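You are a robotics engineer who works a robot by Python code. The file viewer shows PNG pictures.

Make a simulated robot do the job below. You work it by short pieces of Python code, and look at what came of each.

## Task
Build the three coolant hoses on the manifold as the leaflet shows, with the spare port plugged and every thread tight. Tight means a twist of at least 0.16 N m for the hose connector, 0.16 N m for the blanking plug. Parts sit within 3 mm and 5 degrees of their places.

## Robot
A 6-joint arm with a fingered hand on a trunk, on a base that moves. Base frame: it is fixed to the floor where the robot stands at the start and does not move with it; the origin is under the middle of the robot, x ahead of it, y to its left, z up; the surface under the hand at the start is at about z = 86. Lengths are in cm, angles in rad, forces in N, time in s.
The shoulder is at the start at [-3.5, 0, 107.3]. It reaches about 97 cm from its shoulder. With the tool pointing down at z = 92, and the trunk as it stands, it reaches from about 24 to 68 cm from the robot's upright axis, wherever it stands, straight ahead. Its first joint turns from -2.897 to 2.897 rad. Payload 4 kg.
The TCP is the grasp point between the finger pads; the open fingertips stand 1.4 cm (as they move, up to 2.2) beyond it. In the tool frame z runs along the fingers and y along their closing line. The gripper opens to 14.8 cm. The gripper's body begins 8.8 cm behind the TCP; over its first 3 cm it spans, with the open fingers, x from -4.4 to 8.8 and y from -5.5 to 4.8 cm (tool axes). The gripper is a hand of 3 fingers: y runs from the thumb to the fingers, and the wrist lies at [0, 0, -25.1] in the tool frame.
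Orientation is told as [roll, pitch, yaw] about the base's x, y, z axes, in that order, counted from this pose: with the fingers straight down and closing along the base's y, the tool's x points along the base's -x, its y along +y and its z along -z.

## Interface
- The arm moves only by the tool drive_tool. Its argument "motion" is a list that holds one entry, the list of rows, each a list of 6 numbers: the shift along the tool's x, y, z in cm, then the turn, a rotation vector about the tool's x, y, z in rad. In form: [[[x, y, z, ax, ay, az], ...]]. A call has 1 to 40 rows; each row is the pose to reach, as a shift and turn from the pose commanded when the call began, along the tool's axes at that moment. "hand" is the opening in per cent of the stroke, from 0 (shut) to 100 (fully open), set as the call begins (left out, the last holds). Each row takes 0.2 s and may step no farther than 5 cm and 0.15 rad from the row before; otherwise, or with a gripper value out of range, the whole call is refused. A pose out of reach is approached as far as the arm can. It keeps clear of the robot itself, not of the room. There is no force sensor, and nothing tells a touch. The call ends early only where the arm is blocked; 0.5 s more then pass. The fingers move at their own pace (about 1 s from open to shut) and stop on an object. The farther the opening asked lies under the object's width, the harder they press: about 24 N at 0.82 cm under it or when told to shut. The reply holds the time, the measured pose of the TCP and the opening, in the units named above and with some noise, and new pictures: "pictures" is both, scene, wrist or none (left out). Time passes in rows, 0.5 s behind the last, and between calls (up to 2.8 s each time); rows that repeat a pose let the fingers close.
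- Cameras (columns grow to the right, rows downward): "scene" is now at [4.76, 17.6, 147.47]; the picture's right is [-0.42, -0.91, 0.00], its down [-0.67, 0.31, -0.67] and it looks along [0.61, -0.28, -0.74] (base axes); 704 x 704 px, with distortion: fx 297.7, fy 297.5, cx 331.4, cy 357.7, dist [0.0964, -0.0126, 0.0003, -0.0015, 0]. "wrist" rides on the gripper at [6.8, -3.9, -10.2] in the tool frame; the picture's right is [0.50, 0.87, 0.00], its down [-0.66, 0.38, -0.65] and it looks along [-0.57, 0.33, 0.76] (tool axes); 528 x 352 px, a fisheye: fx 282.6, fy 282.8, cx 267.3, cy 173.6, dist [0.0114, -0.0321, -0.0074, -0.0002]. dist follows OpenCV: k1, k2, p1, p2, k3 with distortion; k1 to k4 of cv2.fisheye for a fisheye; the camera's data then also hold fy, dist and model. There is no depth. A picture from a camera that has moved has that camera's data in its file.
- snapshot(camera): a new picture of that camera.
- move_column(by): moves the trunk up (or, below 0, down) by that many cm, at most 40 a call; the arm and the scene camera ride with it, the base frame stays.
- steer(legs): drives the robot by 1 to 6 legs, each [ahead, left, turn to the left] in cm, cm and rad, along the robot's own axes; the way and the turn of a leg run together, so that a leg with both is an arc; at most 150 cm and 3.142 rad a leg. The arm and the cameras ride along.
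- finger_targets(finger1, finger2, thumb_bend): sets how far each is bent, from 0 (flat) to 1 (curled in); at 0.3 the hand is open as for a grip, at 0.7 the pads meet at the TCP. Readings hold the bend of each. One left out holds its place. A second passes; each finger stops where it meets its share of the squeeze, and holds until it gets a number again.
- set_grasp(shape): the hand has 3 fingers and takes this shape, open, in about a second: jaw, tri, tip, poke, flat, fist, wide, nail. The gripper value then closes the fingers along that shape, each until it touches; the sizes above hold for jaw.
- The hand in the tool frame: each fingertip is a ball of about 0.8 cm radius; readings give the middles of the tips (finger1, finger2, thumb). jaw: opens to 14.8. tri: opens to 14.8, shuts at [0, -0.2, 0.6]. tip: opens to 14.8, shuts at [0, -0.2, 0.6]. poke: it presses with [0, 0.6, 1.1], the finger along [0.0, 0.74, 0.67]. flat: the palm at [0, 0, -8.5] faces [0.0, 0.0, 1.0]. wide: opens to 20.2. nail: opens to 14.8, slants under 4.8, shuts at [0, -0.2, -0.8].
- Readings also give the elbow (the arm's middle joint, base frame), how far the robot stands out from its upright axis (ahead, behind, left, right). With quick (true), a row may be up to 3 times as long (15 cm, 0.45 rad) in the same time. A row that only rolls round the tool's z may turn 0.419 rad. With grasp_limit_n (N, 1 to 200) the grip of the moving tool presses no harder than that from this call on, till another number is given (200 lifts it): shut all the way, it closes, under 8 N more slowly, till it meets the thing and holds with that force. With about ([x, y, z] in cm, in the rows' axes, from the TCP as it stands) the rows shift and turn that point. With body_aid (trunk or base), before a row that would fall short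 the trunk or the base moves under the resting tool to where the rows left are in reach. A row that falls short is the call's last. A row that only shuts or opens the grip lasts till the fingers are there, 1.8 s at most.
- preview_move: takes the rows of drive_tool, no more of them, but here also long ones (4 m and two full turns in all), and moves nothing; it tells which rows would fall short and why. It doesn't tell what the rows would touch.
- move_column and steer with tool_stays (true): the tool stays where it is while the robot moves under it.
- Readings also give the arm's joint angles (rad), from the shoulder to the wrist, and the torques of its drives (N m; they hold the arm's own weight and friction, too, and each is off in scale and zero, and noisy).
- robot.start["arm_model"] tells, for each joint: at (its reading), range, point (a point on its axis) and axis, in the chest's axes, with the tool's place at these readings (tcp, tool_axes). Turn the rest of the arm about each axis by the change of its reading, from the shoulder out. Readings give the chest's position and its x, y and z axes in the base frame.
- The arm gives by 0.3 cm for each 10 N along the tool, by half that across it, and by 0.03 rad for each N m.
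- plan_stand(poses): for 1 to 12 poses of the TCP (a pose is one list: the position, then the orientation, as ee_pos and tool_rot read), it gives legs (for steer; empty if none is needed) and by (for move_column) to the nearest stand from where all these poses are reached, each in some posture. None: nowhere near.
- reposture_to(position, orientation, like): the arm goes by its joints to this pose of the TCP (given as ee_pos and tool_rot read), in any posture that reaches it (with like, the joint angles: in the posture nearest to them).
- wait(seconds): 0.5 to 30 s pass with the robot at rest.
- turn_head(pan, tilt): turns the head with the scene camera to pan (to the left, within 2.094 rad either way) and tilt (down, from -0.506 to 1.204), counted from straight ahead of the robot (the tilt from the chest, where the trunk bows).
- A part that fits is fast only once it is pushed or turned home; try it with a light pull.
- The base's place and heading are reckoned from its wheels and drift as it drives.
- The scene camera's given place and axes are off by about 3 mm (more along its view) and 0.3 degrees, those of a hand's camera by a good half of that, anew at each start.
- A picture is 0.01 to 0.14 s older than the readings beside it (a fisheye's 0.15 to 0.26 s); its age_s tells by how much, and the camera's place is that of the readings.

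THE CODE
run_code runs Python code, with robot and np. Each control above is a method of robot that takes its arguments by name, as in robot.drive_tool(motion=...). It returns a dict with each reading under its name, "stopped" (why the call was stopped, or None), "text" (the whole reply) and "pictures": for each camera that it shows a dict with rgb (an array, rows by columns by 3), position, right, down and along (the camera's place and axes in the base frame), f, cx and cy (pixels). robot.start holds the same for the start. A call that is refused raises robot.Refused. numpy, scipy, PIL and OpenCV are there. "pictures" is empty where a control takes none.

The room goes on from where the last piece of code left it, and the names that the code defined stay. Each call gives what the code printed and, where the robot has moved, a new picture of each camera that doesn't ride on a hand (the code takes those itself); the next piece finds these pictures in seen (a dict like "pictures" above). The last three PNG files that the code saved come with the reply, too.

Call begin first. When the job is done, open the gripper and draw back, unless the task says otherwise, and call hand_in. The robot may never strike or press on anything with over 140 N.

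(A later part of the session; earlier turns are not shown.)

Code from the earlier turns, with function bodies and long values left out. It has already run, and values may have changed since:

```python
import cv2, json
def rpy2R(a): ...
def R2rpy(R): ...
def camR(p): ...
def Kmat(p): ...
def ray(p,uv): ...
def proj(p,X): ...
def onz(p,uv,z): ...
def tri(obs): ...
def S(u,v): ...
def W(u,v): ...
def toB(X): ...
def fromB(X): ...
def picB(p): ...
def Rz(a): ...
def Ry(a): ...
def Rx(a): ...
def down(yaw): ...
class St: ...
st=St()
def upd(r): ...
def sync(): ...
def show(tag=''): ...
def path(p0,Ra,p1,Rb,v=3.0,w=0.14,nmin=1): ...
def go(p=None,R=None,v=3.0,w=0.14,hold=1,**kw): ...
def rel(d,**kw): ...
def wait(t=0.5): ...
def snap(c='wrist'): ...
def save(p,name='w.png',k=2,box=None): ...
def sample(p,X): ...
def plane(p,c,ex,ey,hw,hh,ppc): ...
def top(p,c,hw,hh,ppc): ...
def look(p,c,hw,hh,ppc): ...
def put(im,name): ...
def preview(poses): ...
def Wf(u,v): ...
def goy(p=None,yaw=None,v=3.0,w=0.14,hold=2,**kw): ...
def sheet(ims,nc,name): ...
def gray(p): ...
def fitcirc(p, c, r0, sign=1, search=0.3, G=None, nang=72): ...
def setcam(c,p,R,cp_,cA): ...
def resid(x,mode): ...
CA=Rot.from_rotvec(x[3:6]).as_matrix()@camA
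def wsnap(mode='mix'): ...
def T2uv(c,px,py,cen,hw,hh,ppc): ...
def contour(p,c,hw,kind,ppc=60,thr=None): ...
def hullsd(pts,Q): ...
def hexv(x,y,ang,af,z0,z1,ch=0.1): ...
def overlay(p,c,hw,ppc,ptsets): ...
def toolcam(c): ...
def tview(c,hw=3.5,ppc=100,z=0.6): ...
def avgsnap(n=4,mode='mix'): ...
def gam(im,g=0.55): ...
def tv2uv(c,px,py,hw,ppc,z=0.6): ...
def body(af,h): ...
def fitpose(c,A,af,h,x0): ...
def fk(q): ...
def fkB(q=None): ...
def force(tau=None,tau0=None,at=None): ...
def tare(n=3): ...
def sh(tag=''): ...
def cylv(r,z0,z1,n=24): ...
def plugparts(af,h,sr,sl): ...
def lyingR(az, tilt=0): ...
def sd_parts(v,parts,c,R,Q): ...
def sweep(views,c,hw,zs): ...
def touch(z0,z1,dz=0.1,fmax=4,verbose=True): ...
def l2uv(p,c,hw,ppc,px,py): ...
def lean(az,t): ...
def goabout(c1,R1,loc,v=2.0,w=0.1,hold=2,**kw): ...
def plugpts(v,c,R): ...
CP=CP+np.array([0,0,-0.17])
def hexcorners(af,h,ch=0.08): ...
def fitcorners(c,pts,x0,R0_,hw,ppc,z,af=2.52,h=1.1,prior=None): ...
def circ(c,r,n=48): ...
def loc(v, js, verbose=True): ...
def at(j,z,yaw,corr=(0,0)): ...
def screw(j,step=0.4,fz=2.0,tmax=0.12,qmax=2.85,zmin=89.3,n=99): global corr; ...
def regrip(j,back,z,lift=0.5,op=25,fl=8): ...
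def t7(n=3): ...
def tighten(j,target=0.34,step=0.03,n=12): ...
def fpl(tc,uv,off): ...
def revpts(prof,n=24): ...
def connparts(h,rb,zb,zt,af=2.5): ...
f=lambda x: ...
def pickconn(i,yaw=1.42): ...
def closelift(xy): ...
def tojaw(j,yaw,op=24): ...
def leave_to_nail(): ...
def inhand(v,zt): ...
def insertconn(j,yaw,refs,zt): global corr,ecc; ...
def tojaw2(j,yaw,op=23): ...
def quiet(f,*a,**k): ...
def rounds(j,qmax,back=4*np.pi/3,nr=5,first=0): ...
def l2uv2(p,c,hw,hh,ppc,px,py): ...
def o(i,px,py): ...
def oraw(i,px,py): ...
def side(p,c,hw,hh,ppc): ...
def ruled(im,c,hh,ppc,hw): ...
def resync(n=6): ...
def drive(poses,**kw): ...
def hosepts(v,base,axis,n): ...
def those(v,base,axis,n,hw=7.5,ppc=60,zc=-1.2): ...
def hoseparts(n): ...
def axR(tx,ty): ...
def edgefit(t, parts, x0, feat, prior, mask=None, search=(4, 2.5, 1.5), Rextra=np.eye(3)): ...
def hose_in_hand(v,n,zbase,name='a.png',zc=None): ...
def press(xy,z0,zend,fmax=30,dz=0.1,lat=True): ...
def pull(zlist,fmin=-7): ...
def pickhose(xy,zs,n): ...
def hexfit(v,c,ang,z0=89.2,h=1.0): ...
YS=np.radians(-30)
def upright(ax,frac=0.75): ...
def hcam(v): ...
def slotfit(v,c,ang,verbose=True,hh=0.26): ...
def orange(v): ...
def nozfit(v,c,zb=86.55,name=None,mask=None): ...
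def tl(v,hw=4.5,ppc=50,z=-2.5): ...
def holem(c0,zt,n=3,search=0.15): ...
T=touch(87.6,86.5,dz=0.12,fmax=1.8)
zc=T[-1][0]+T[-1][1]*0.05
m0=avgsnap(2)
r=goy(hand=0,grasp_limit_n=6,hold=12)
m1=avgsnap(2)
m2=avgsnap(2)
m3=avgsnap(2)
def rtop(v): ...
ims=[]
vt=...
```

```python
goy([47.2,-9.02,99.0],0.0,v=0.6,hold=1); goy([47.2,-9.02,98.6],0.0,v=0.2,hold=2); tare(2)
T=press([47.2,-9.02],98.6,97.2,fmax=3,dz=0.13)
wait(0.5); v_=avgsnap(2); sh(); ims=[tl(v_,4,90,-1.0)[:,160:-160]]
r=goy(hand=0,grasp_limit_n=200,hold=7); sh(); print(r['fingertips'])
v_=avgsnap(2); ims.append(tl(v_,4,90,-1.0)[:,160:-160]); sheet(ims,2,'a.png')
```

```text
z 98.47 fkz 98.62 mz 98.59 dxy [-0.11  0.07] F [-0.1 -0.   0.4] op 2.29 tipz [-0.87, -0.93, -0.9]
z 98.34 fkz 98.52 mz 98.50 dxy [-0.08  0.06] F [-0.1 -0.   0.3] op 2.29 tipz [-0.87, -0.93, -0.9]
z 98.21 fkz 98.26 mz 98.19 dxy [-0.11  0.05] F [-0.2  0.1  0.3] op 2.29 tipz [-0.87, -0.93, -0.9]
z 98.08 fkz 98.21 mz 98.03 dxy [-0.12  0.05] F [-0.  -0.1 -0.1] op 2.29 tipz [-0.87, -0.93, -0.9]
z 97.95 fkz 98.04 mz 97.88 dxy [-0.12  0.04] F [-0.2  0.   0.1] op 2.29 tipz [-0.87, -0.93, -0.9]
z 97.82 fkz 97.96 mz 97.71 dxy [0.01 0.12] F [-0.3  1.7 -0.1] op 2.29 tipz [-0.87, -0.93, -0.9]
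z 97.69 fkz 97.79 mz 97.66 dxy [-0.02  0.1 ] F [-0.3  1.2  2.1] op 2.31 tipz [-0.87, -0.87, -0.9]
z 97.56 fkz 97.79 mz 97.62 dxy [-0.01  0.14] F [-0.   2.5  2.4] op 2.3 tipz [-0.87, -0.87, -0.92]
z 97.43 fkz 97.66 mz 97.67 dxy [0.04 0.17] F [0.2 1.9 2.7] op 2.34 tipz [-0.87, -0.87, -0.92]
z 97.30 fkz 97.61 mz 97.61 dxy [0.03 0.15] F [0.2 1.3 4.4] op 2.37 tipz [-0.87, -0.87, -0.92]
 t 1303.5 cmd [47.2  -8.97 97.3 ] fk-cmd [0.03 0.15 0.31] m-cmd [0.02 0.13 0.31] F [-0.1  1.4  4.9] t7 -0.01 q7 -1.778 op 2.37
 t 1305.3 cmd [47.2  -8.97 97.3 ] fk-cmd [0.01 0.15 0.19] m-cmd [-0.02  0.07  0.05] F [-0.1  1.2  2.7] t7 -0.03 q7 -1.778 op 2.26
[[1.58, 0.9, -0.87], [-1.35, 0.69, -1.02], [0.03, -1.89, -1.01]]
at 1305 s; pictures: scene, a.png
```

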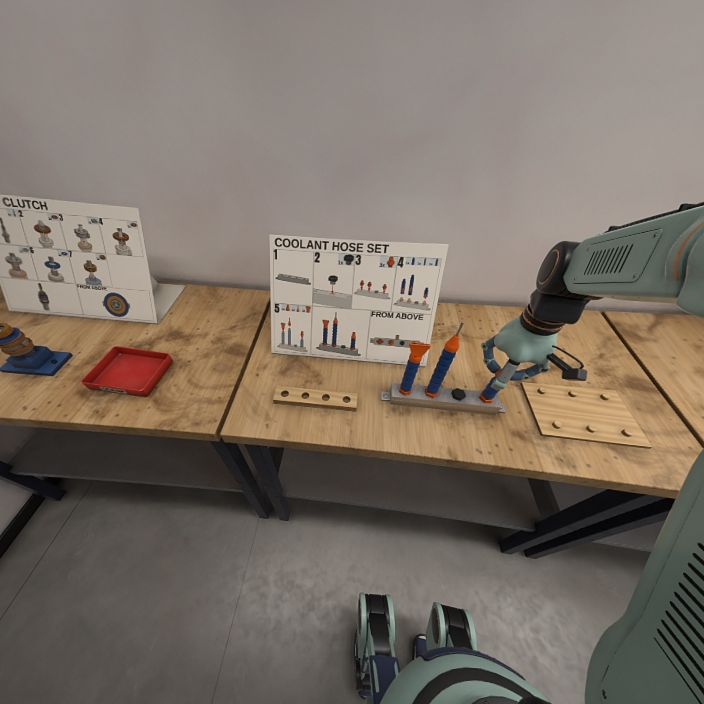

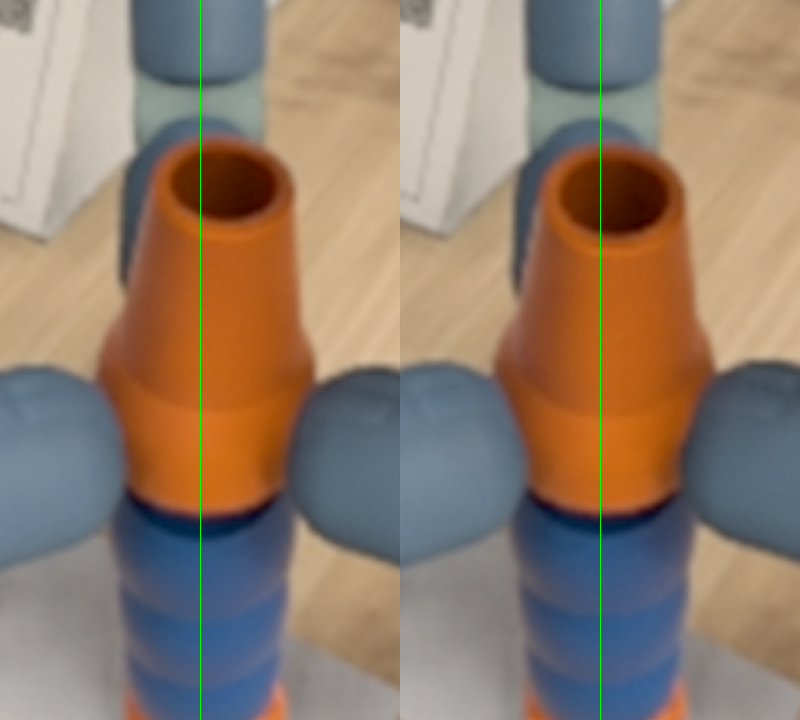

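```python
goy([47.24,-8.92,97.3],0.0,hold=2); sh()
ims=[]; z=st.cp[2]
for k in range(6):
    T=press(st.cp[:2],z,z-0.29,fmax=21.5,dz=0.1); z=st.cp[2]
    wait(0.5); v_=avgsnap(1); ims.append(tl(v_,3.5,70,-1.0)[:,130:-130])
    if T[-1][2]>21.5: break
sheet(ims,len(ims),'a.png')
```

```text
t 1306.0 cmd [47.24 -8.92 97.3 ] fk-cmd [0.02 0.09 0.2 ] m-cmd [-0.06  0.02  0.05] F [-0.3  1.3  3. ] t7 -0.04 q7 -1.778 op 2.26
z 97.20 fkz 97.50 mz 97.33 dxy [0.02 0.09] F [-0.   0.8  4.5] op 2.26 tipz [-0.87, -1.02, -0.97]
z 97.10 fkz 97.40 mz 97.31 dxy [-0.02  0.1 ] F [0.1 1.1 6.7] op 2.28 tipz [-0.98, -1.02, -0.97]
z 97.00 fkz 97.40 mz 97.44 dxy [-0.    0.09] F [-0.1  0.9  8.4] op 2.28 tipz [-0.98, -1.02, -0.97]
z 96.90 fkz 97.41 mz 97.42 dxy [-0.    0.09] F [-0.4  0.9  9.6] op 2.28 tipz [-0.98, -1.02, -0.97]
z 96.80 fkz 97.35 mz 97.18 dxy [0.02 0.08] F [-0.5  1.2 10.1] op 2.28 tipz [-0.98, -1.02, -0.97]
z 96.70 fkz 97.25 mz 97.15 dxy [0.01 0.13] F [-0.8  0.8 11.6] op 2.28 tipz [-0.98, -1.02, -0.97]
z 96.60 fkz 97.25 mz 97.04 dxy [0.05 0.08] F [-0.5  0.8 13. ] op 2.29 tipz [-0.98, -1.02, -0.97]
z 96.50 fkz 97.25 mz 97.03 dxy [0.05 0.08] F [-0.8  0.9 13.7] op 2.3 tipz [-0.98, -1.02, -0.97]
z 96.40 fkz 97.13 mz 97.10 dxy [0.06 0.07] F [-0.9  1.1 14.8] op 2.31 tipz [-0.98, -0.99, -0.97]
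z 96.30 fkz 96.88 mz 96.73 dxy [-0.01  0.08] F [-1.1  1.5 12.7] op 2.29 tipz [-0.98, -0.99, -0.97]
z 96.20 fkz 96.84 mz 96.73 dxy [0.04 0.05] F [-0.2  1.1 12.4] op 2.29 tipz [-0.98, -0.99, -0.97]
z 96.10 fkz 96.78 mz 96.72 dxy [0.   0.06] F [-0.5  1.  13.4] op 2.29 tipz [-0.98, -0.99, -0.97]
z 96.00 fkz 96.75 mz 96.69 dxy [0.07 0.05] F [-0.7  2.7 15. ] op 2.29 tipz [-0.98, -0.99, -0.97]
z 95.90 fkz 96.79 mz 96.69 dxy [0.   0.03] F [-0.7  1.5 15.9] op 2.29 tipz [-0.98, -0.99, -0.97]
z 95.80 fkz 96.74 mz 96.51 dxy [0.08 0.07] F [-0.6  0.8 16.9] op 2.45 tipz [-1.06, -1.16, -1.12]
z 95.70 fkz 96.66 mz 96.49 dxy [0.11 0.07] F [-0.9  0.8 19.7] op 2.45 tipz [-1.13, -1.16, -1.12]
z 95.60 fkz 96.66 mz 96.49 dxy [0.1  0.06] F [-1.   0.8 20.2] op 2.46 tipz [-1.13, -1.16, -1.12]
z 95.50 fkz 96.38 mz 96.33 dxy [0.08 0.1 ] F [ 1.   1.3 17.3] op 2.52 tipz [-1.27, -1.13, -1.06]
at 1319 s; pictures: scene, a.png
```

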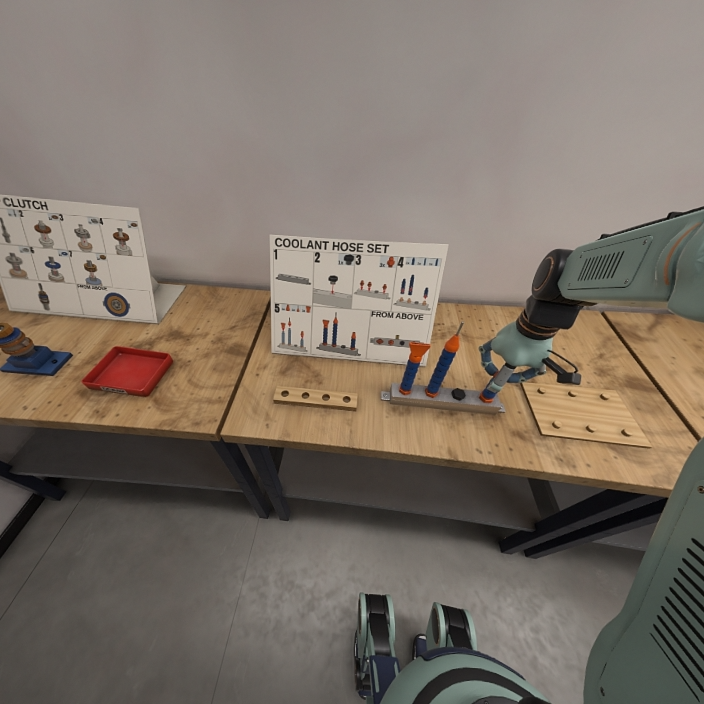

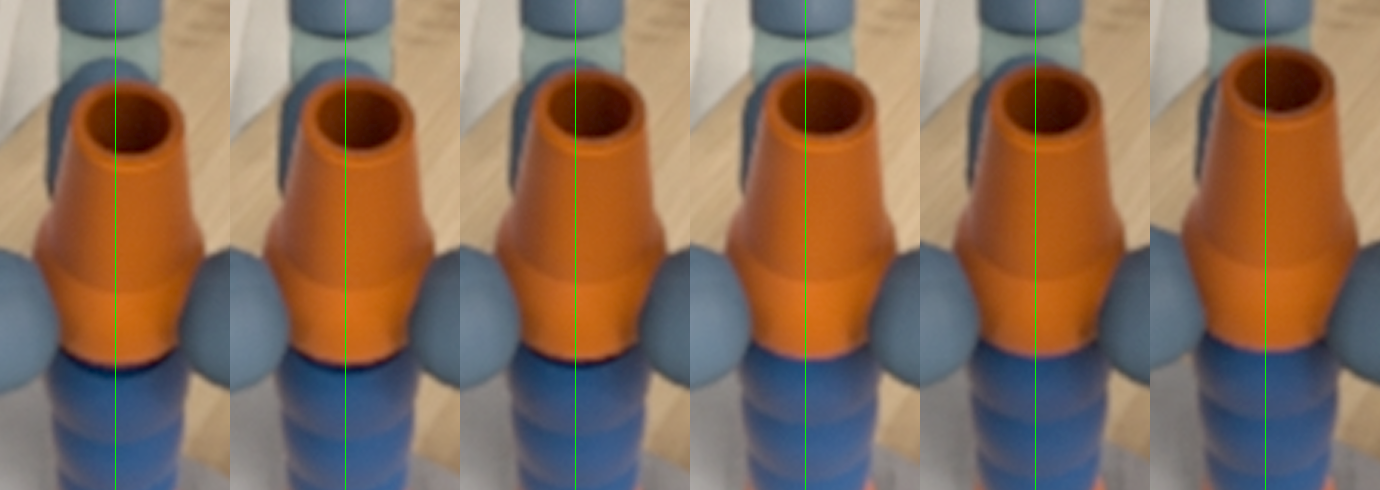

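```python
goy([*st.cp[:2],96.6],v=0.2,hold=2); sh()
pull(np.arange(96.7,97.9,0.1),fmin=-7)
wait(0.5); v_=avgsnap(1); ims=[tl(v_,5,70,-0.5)[:,190:-190]]
goy([*st.cp[:2],st.cp[2]-0.35],v=0.2,hold=3); sh()
goy(hand=22,hold=4); r=goy(hand=33,hold=5); sh()
v_=avgsnap(2); ims.append(tl(v_,5,70,-0.5)[:,190:-190])
goy([*st.cp[:2],104],v=1.0,hold=4); v_=avgsnap(2); ims.append(tl(v_,5,70,6)[:,190:-190])
vt=setcam(v_,st.cp,st.cR,CP,CA); print(fitcirc(vt,[47.2,-9.1,100.65],0.47,search=0.2,G=v_['rgb'][...,0].astype(float)))
sheet(ims,len(ims),'a.png')
```

```text
t 1320.3 cmd [47.24 -8.87 96.6 ] fk-cmd [0.01 0.06 0.09] m-cmd [0.11 0.12 0.  ] F [2.3 3.8 0.4] t7 -0.02 q7 -1.777 op 2.2
z 96.70 fkz 96.74 mz 96.65 dxy [0.02 0.06] F [ 2.3  3.8 -2.2] op 2.16
z 96.80 fkz 96.73 mz 96.63 dxy [-0.03  0.07] F [ 2.   3.8 -4.3] op 2.16
z 96.90 fkz 96.83 mz 96.67 dxy [-0.01  0.07] F [ 2.3  3.9 -6.2] op 2.12
z 97.00 fkz 96.82 mz 96.73 dxy [-0.06  0.08] F [ 2.3  4.  -8.5] op 2.06
 t 1324.1 cmd [47.24 -8.87 96.65] fk-cmd [0.04 0.17 0.09] m-cmd [0.11 0.25 0.03] F [ 2.5  3.6 -0.4] t7 -0.07 q7 -1.775 op 2.13
 t 1327.5 cmd [47.24 -8.87 96.65] fk-cmd [-0.05  0.03  0.15] m-cmd [-0.1   0.11  0.09] F [ 0.1  0.1 -0.2] t7 0.0 q7 -1.778 op 4.9
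(array([ 47.101,  -9.1  , 100.65 ]), np.float64(0.47226595739400723), np.float64(0.0053441705374898795))
at 1330 s; pictures: scene, a.png
```

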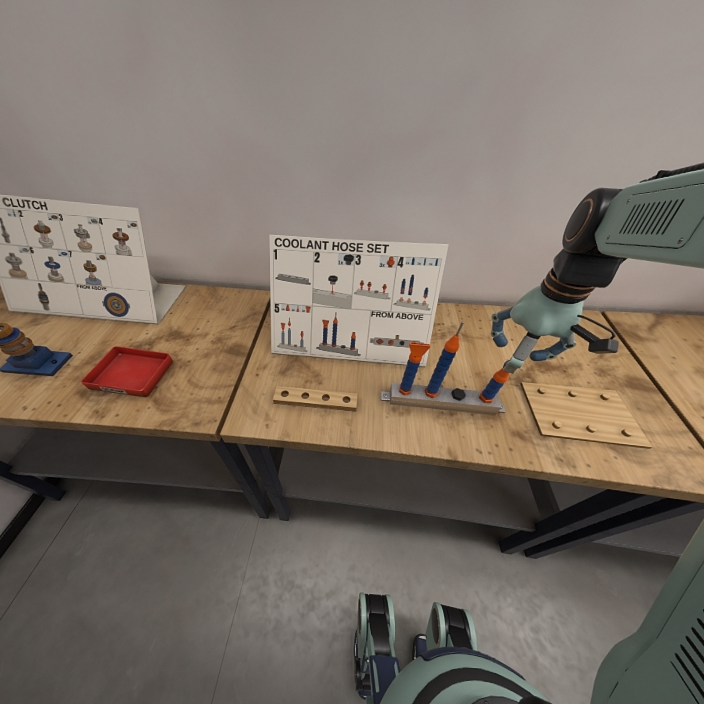

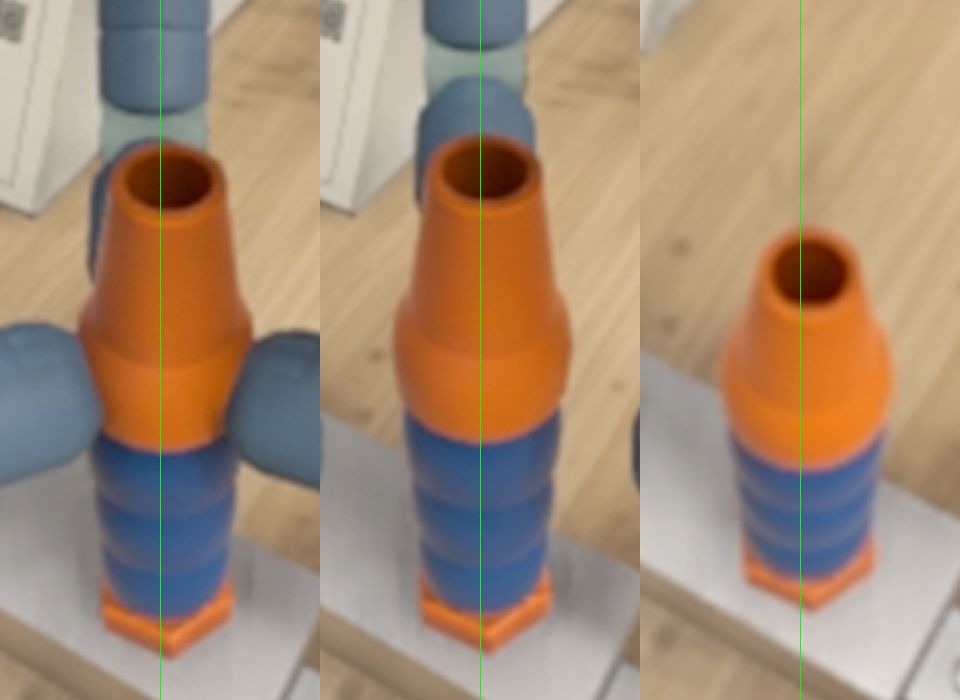

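```python
goy([47.24,-9.5,107],0.0,v=1.5,hold=0)
goy([33,-12,108],YS,v=2.5,hold=1)
goy([33,-2,108],YS,v=2.5,hold=6,hand=100)
Rs=Ry(-0.35)@down(YS)
go([33.5,-2,106],Rs,hold=2)
SV=[]
for z in (101,94):
    go([34.5,-2,z],Rs,v=2,hold=4); wait(0.5); v_=avgsnap(4); SV.append(v_)
ims=[ruled(gam(plane(v_,[47.2,0,99],[0,-1,0],[0,0,-1],14,14,30),0.75),[47.2,0,99],14,30,14) for v_ in SV]
sheet(ims,2,'a.png')
```

```text
at 1340 s; pictures: scene, a.png
```

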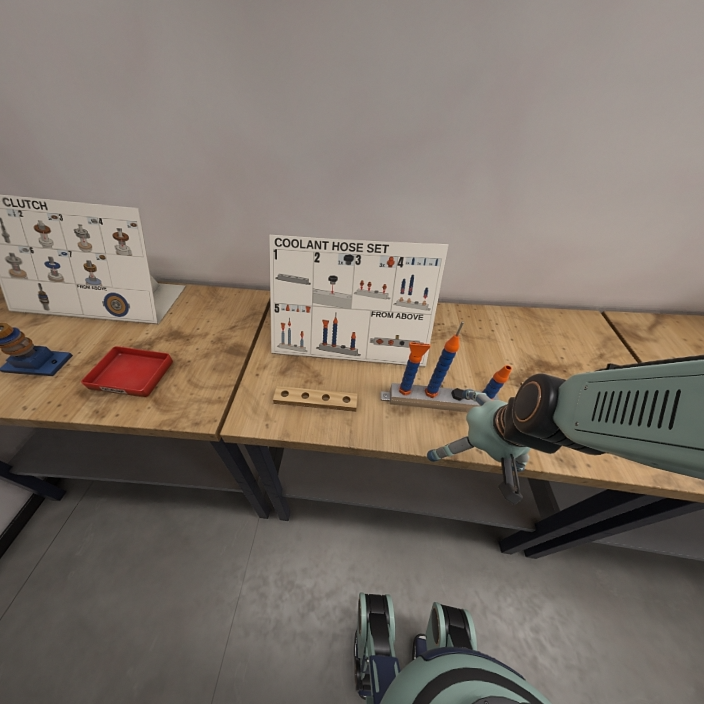

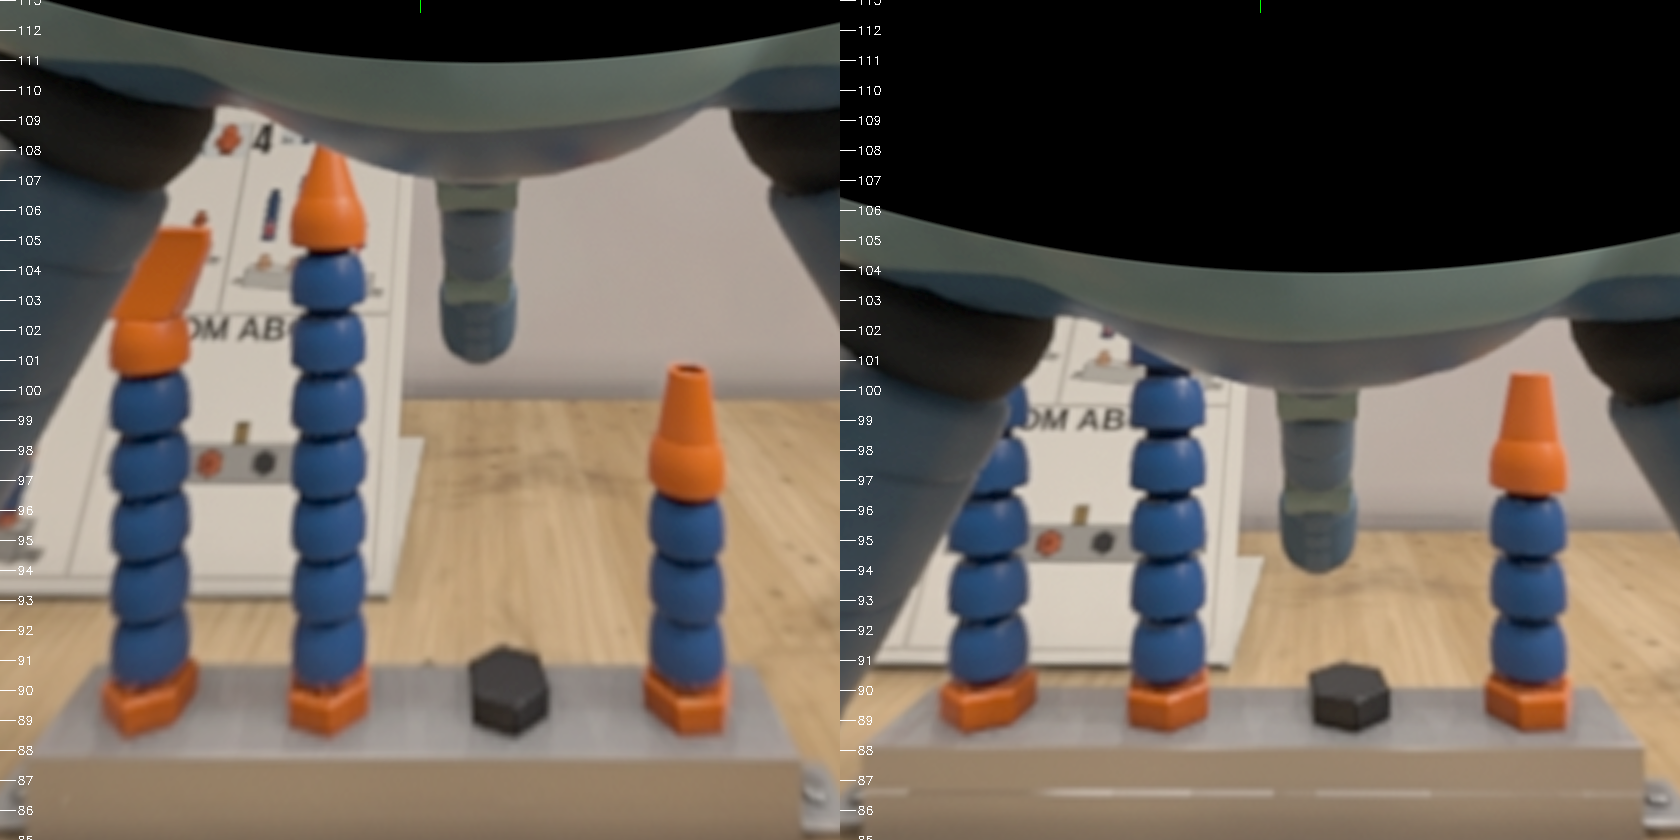

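```python
go([33.5,-2,106],Rs,v=2,hold=0)
go([33.5,5,108],Rs,v=2,hold=4); wait(0.5); va=avgsnap(5)
put(ruled(gam(plane(va,[47.2,1,101],[0,-1,0],[0,0,-1],14,14,34),0.75),[47.2,1,101],14,34,14),'a.png')
go([33.5,5,116],Rs,v=2,hold=0)
go([33.5,5,118],down(YS),hold=1); st.yaw=YS
goy([48,12,118],YS,v=2,hold=4); wait(0.5); vb=avgsnap(6)
put(cv2.resize(gam(vb['rgb'],0.8),None,fx=2.5,fy=2.5,interpolation=cv2.INTER_CUBIC)[::-1,::-1].copy(),'b.png')
slotfit(vb,[47.25,9.0,105.45],np.radians(88))
```

```text
slot c [ 47.182   9.086 105.45 ] ang 87.72 len 3.15
at 1350 s; pictures: scene, a.png, b.png
```

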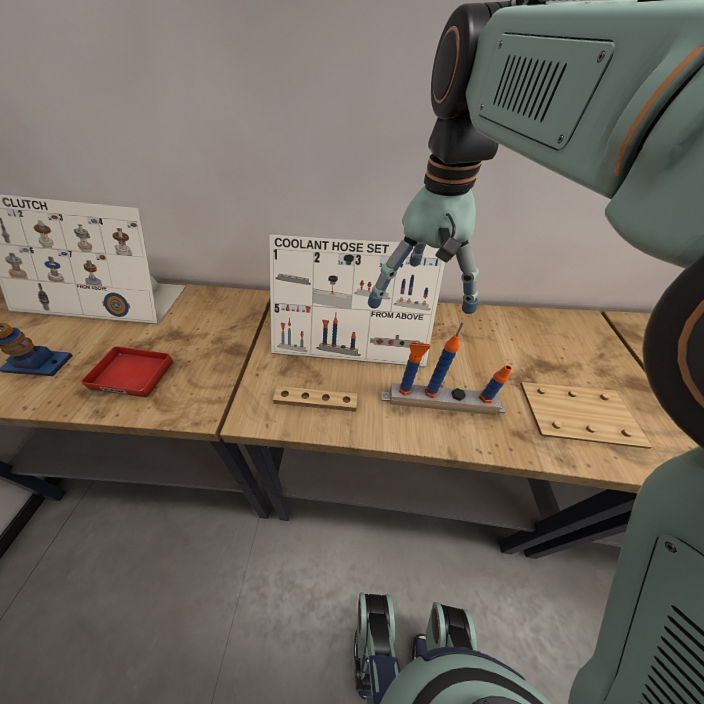

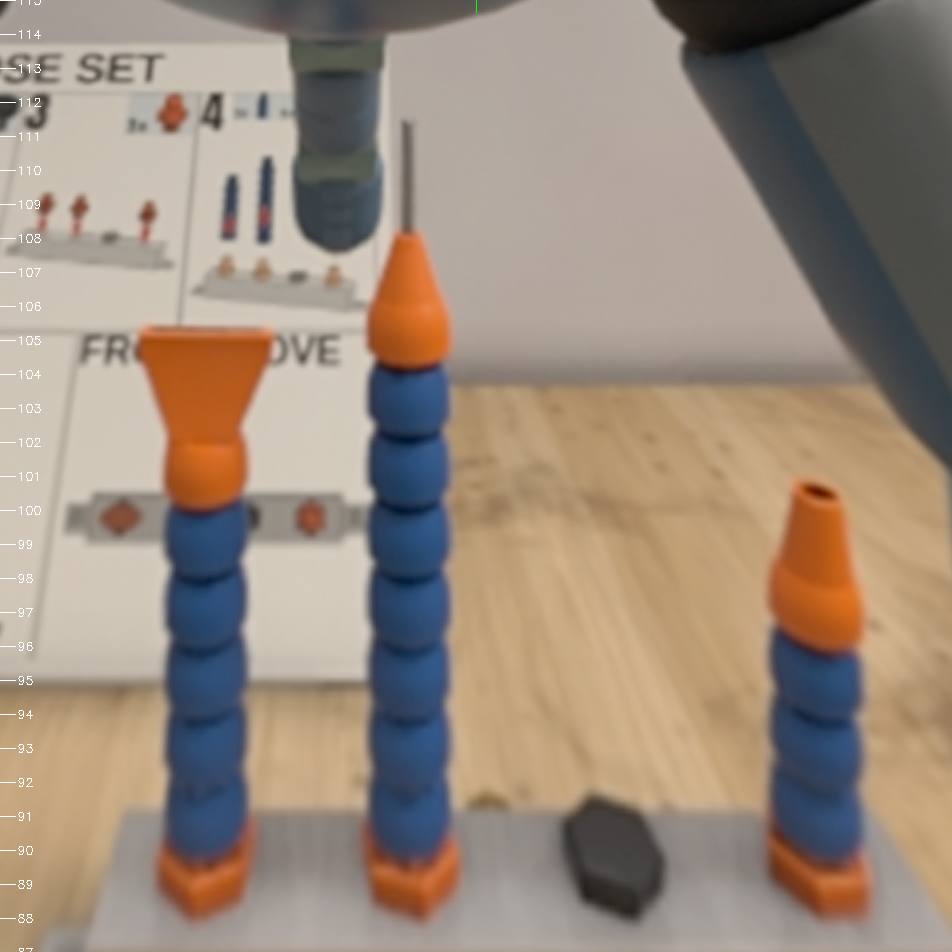

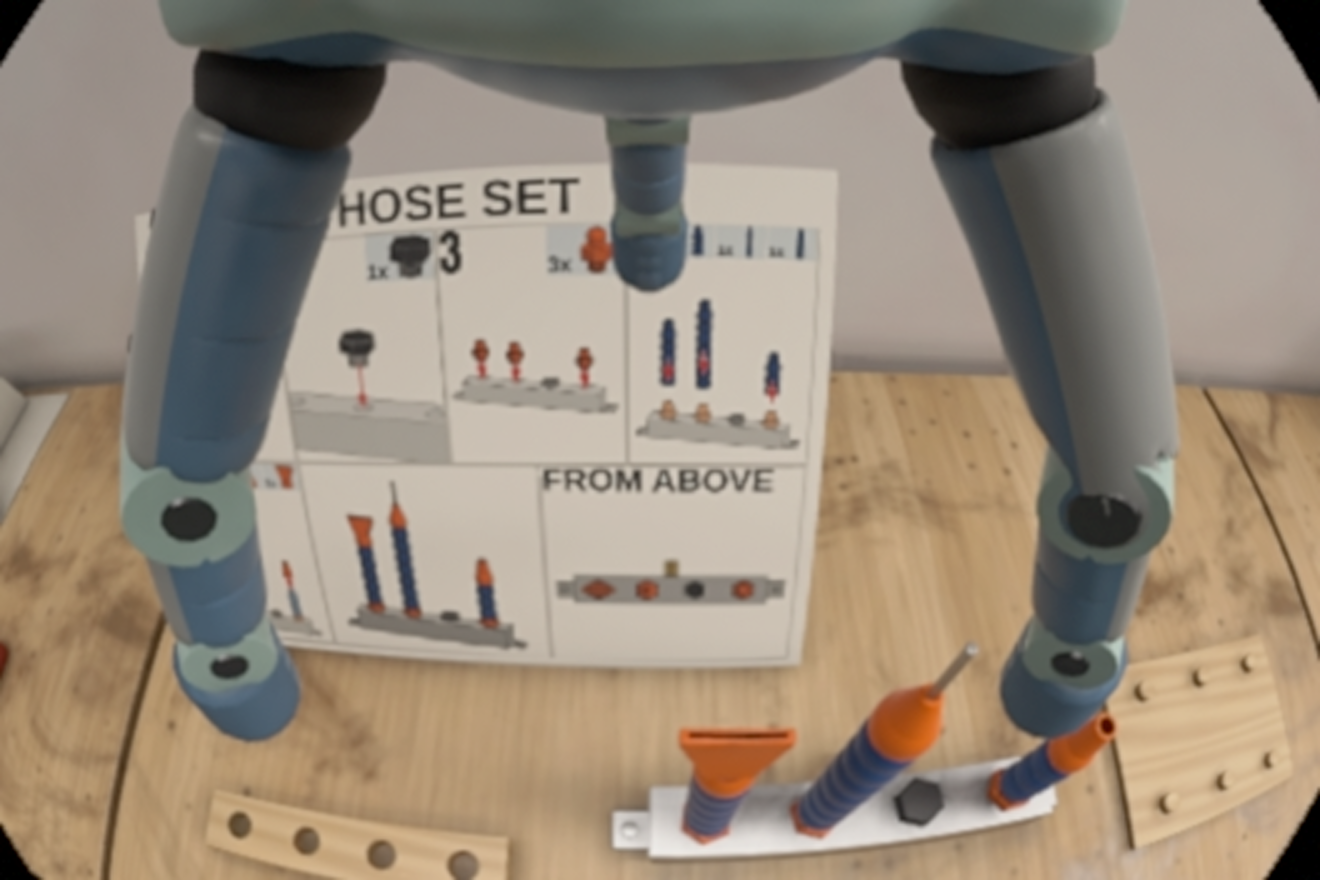

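```python
goy([44,8,121],YS,v=2,hold=0)
goy([30,-12,118],YS,v=2.5,hold=4); wait(2); sh()
s=snap('scene'); put(cv2.resize(s['rgb'][220:470,250:670],None,fx=3,fy=3,interpolation=cv2.INTER_CUBIC),'a.png')
```

```text
t 1355.6 cmd [ 30. -12. 118.] fk-cmd [-0.04 -0.01  0.17] m-cmd [ 0.01 -0.09  0.1 ] F [-1.4  0.6  9.3] t7 -0.02 q7 -1.482 op 14.77
at 1356 s; pictures: scene, a.png
```

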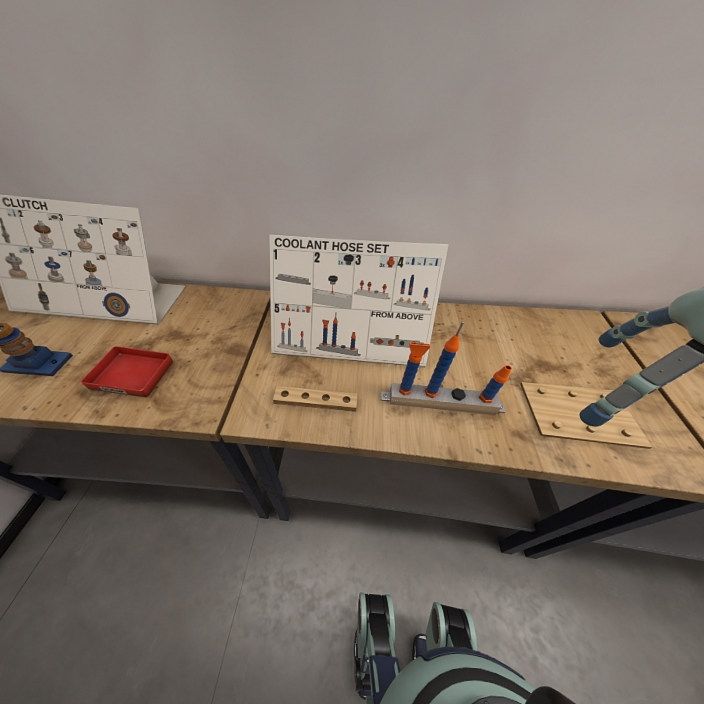

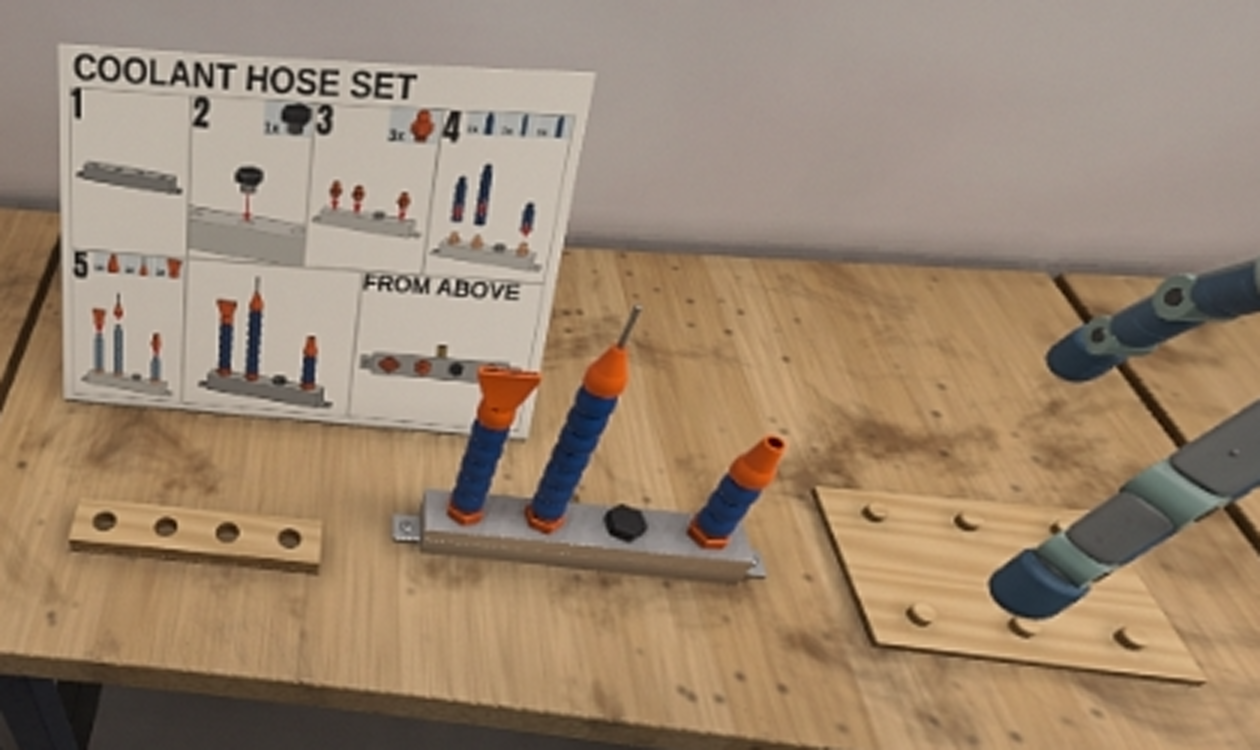

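Request:
hand_in()

```text
Handed in.
```

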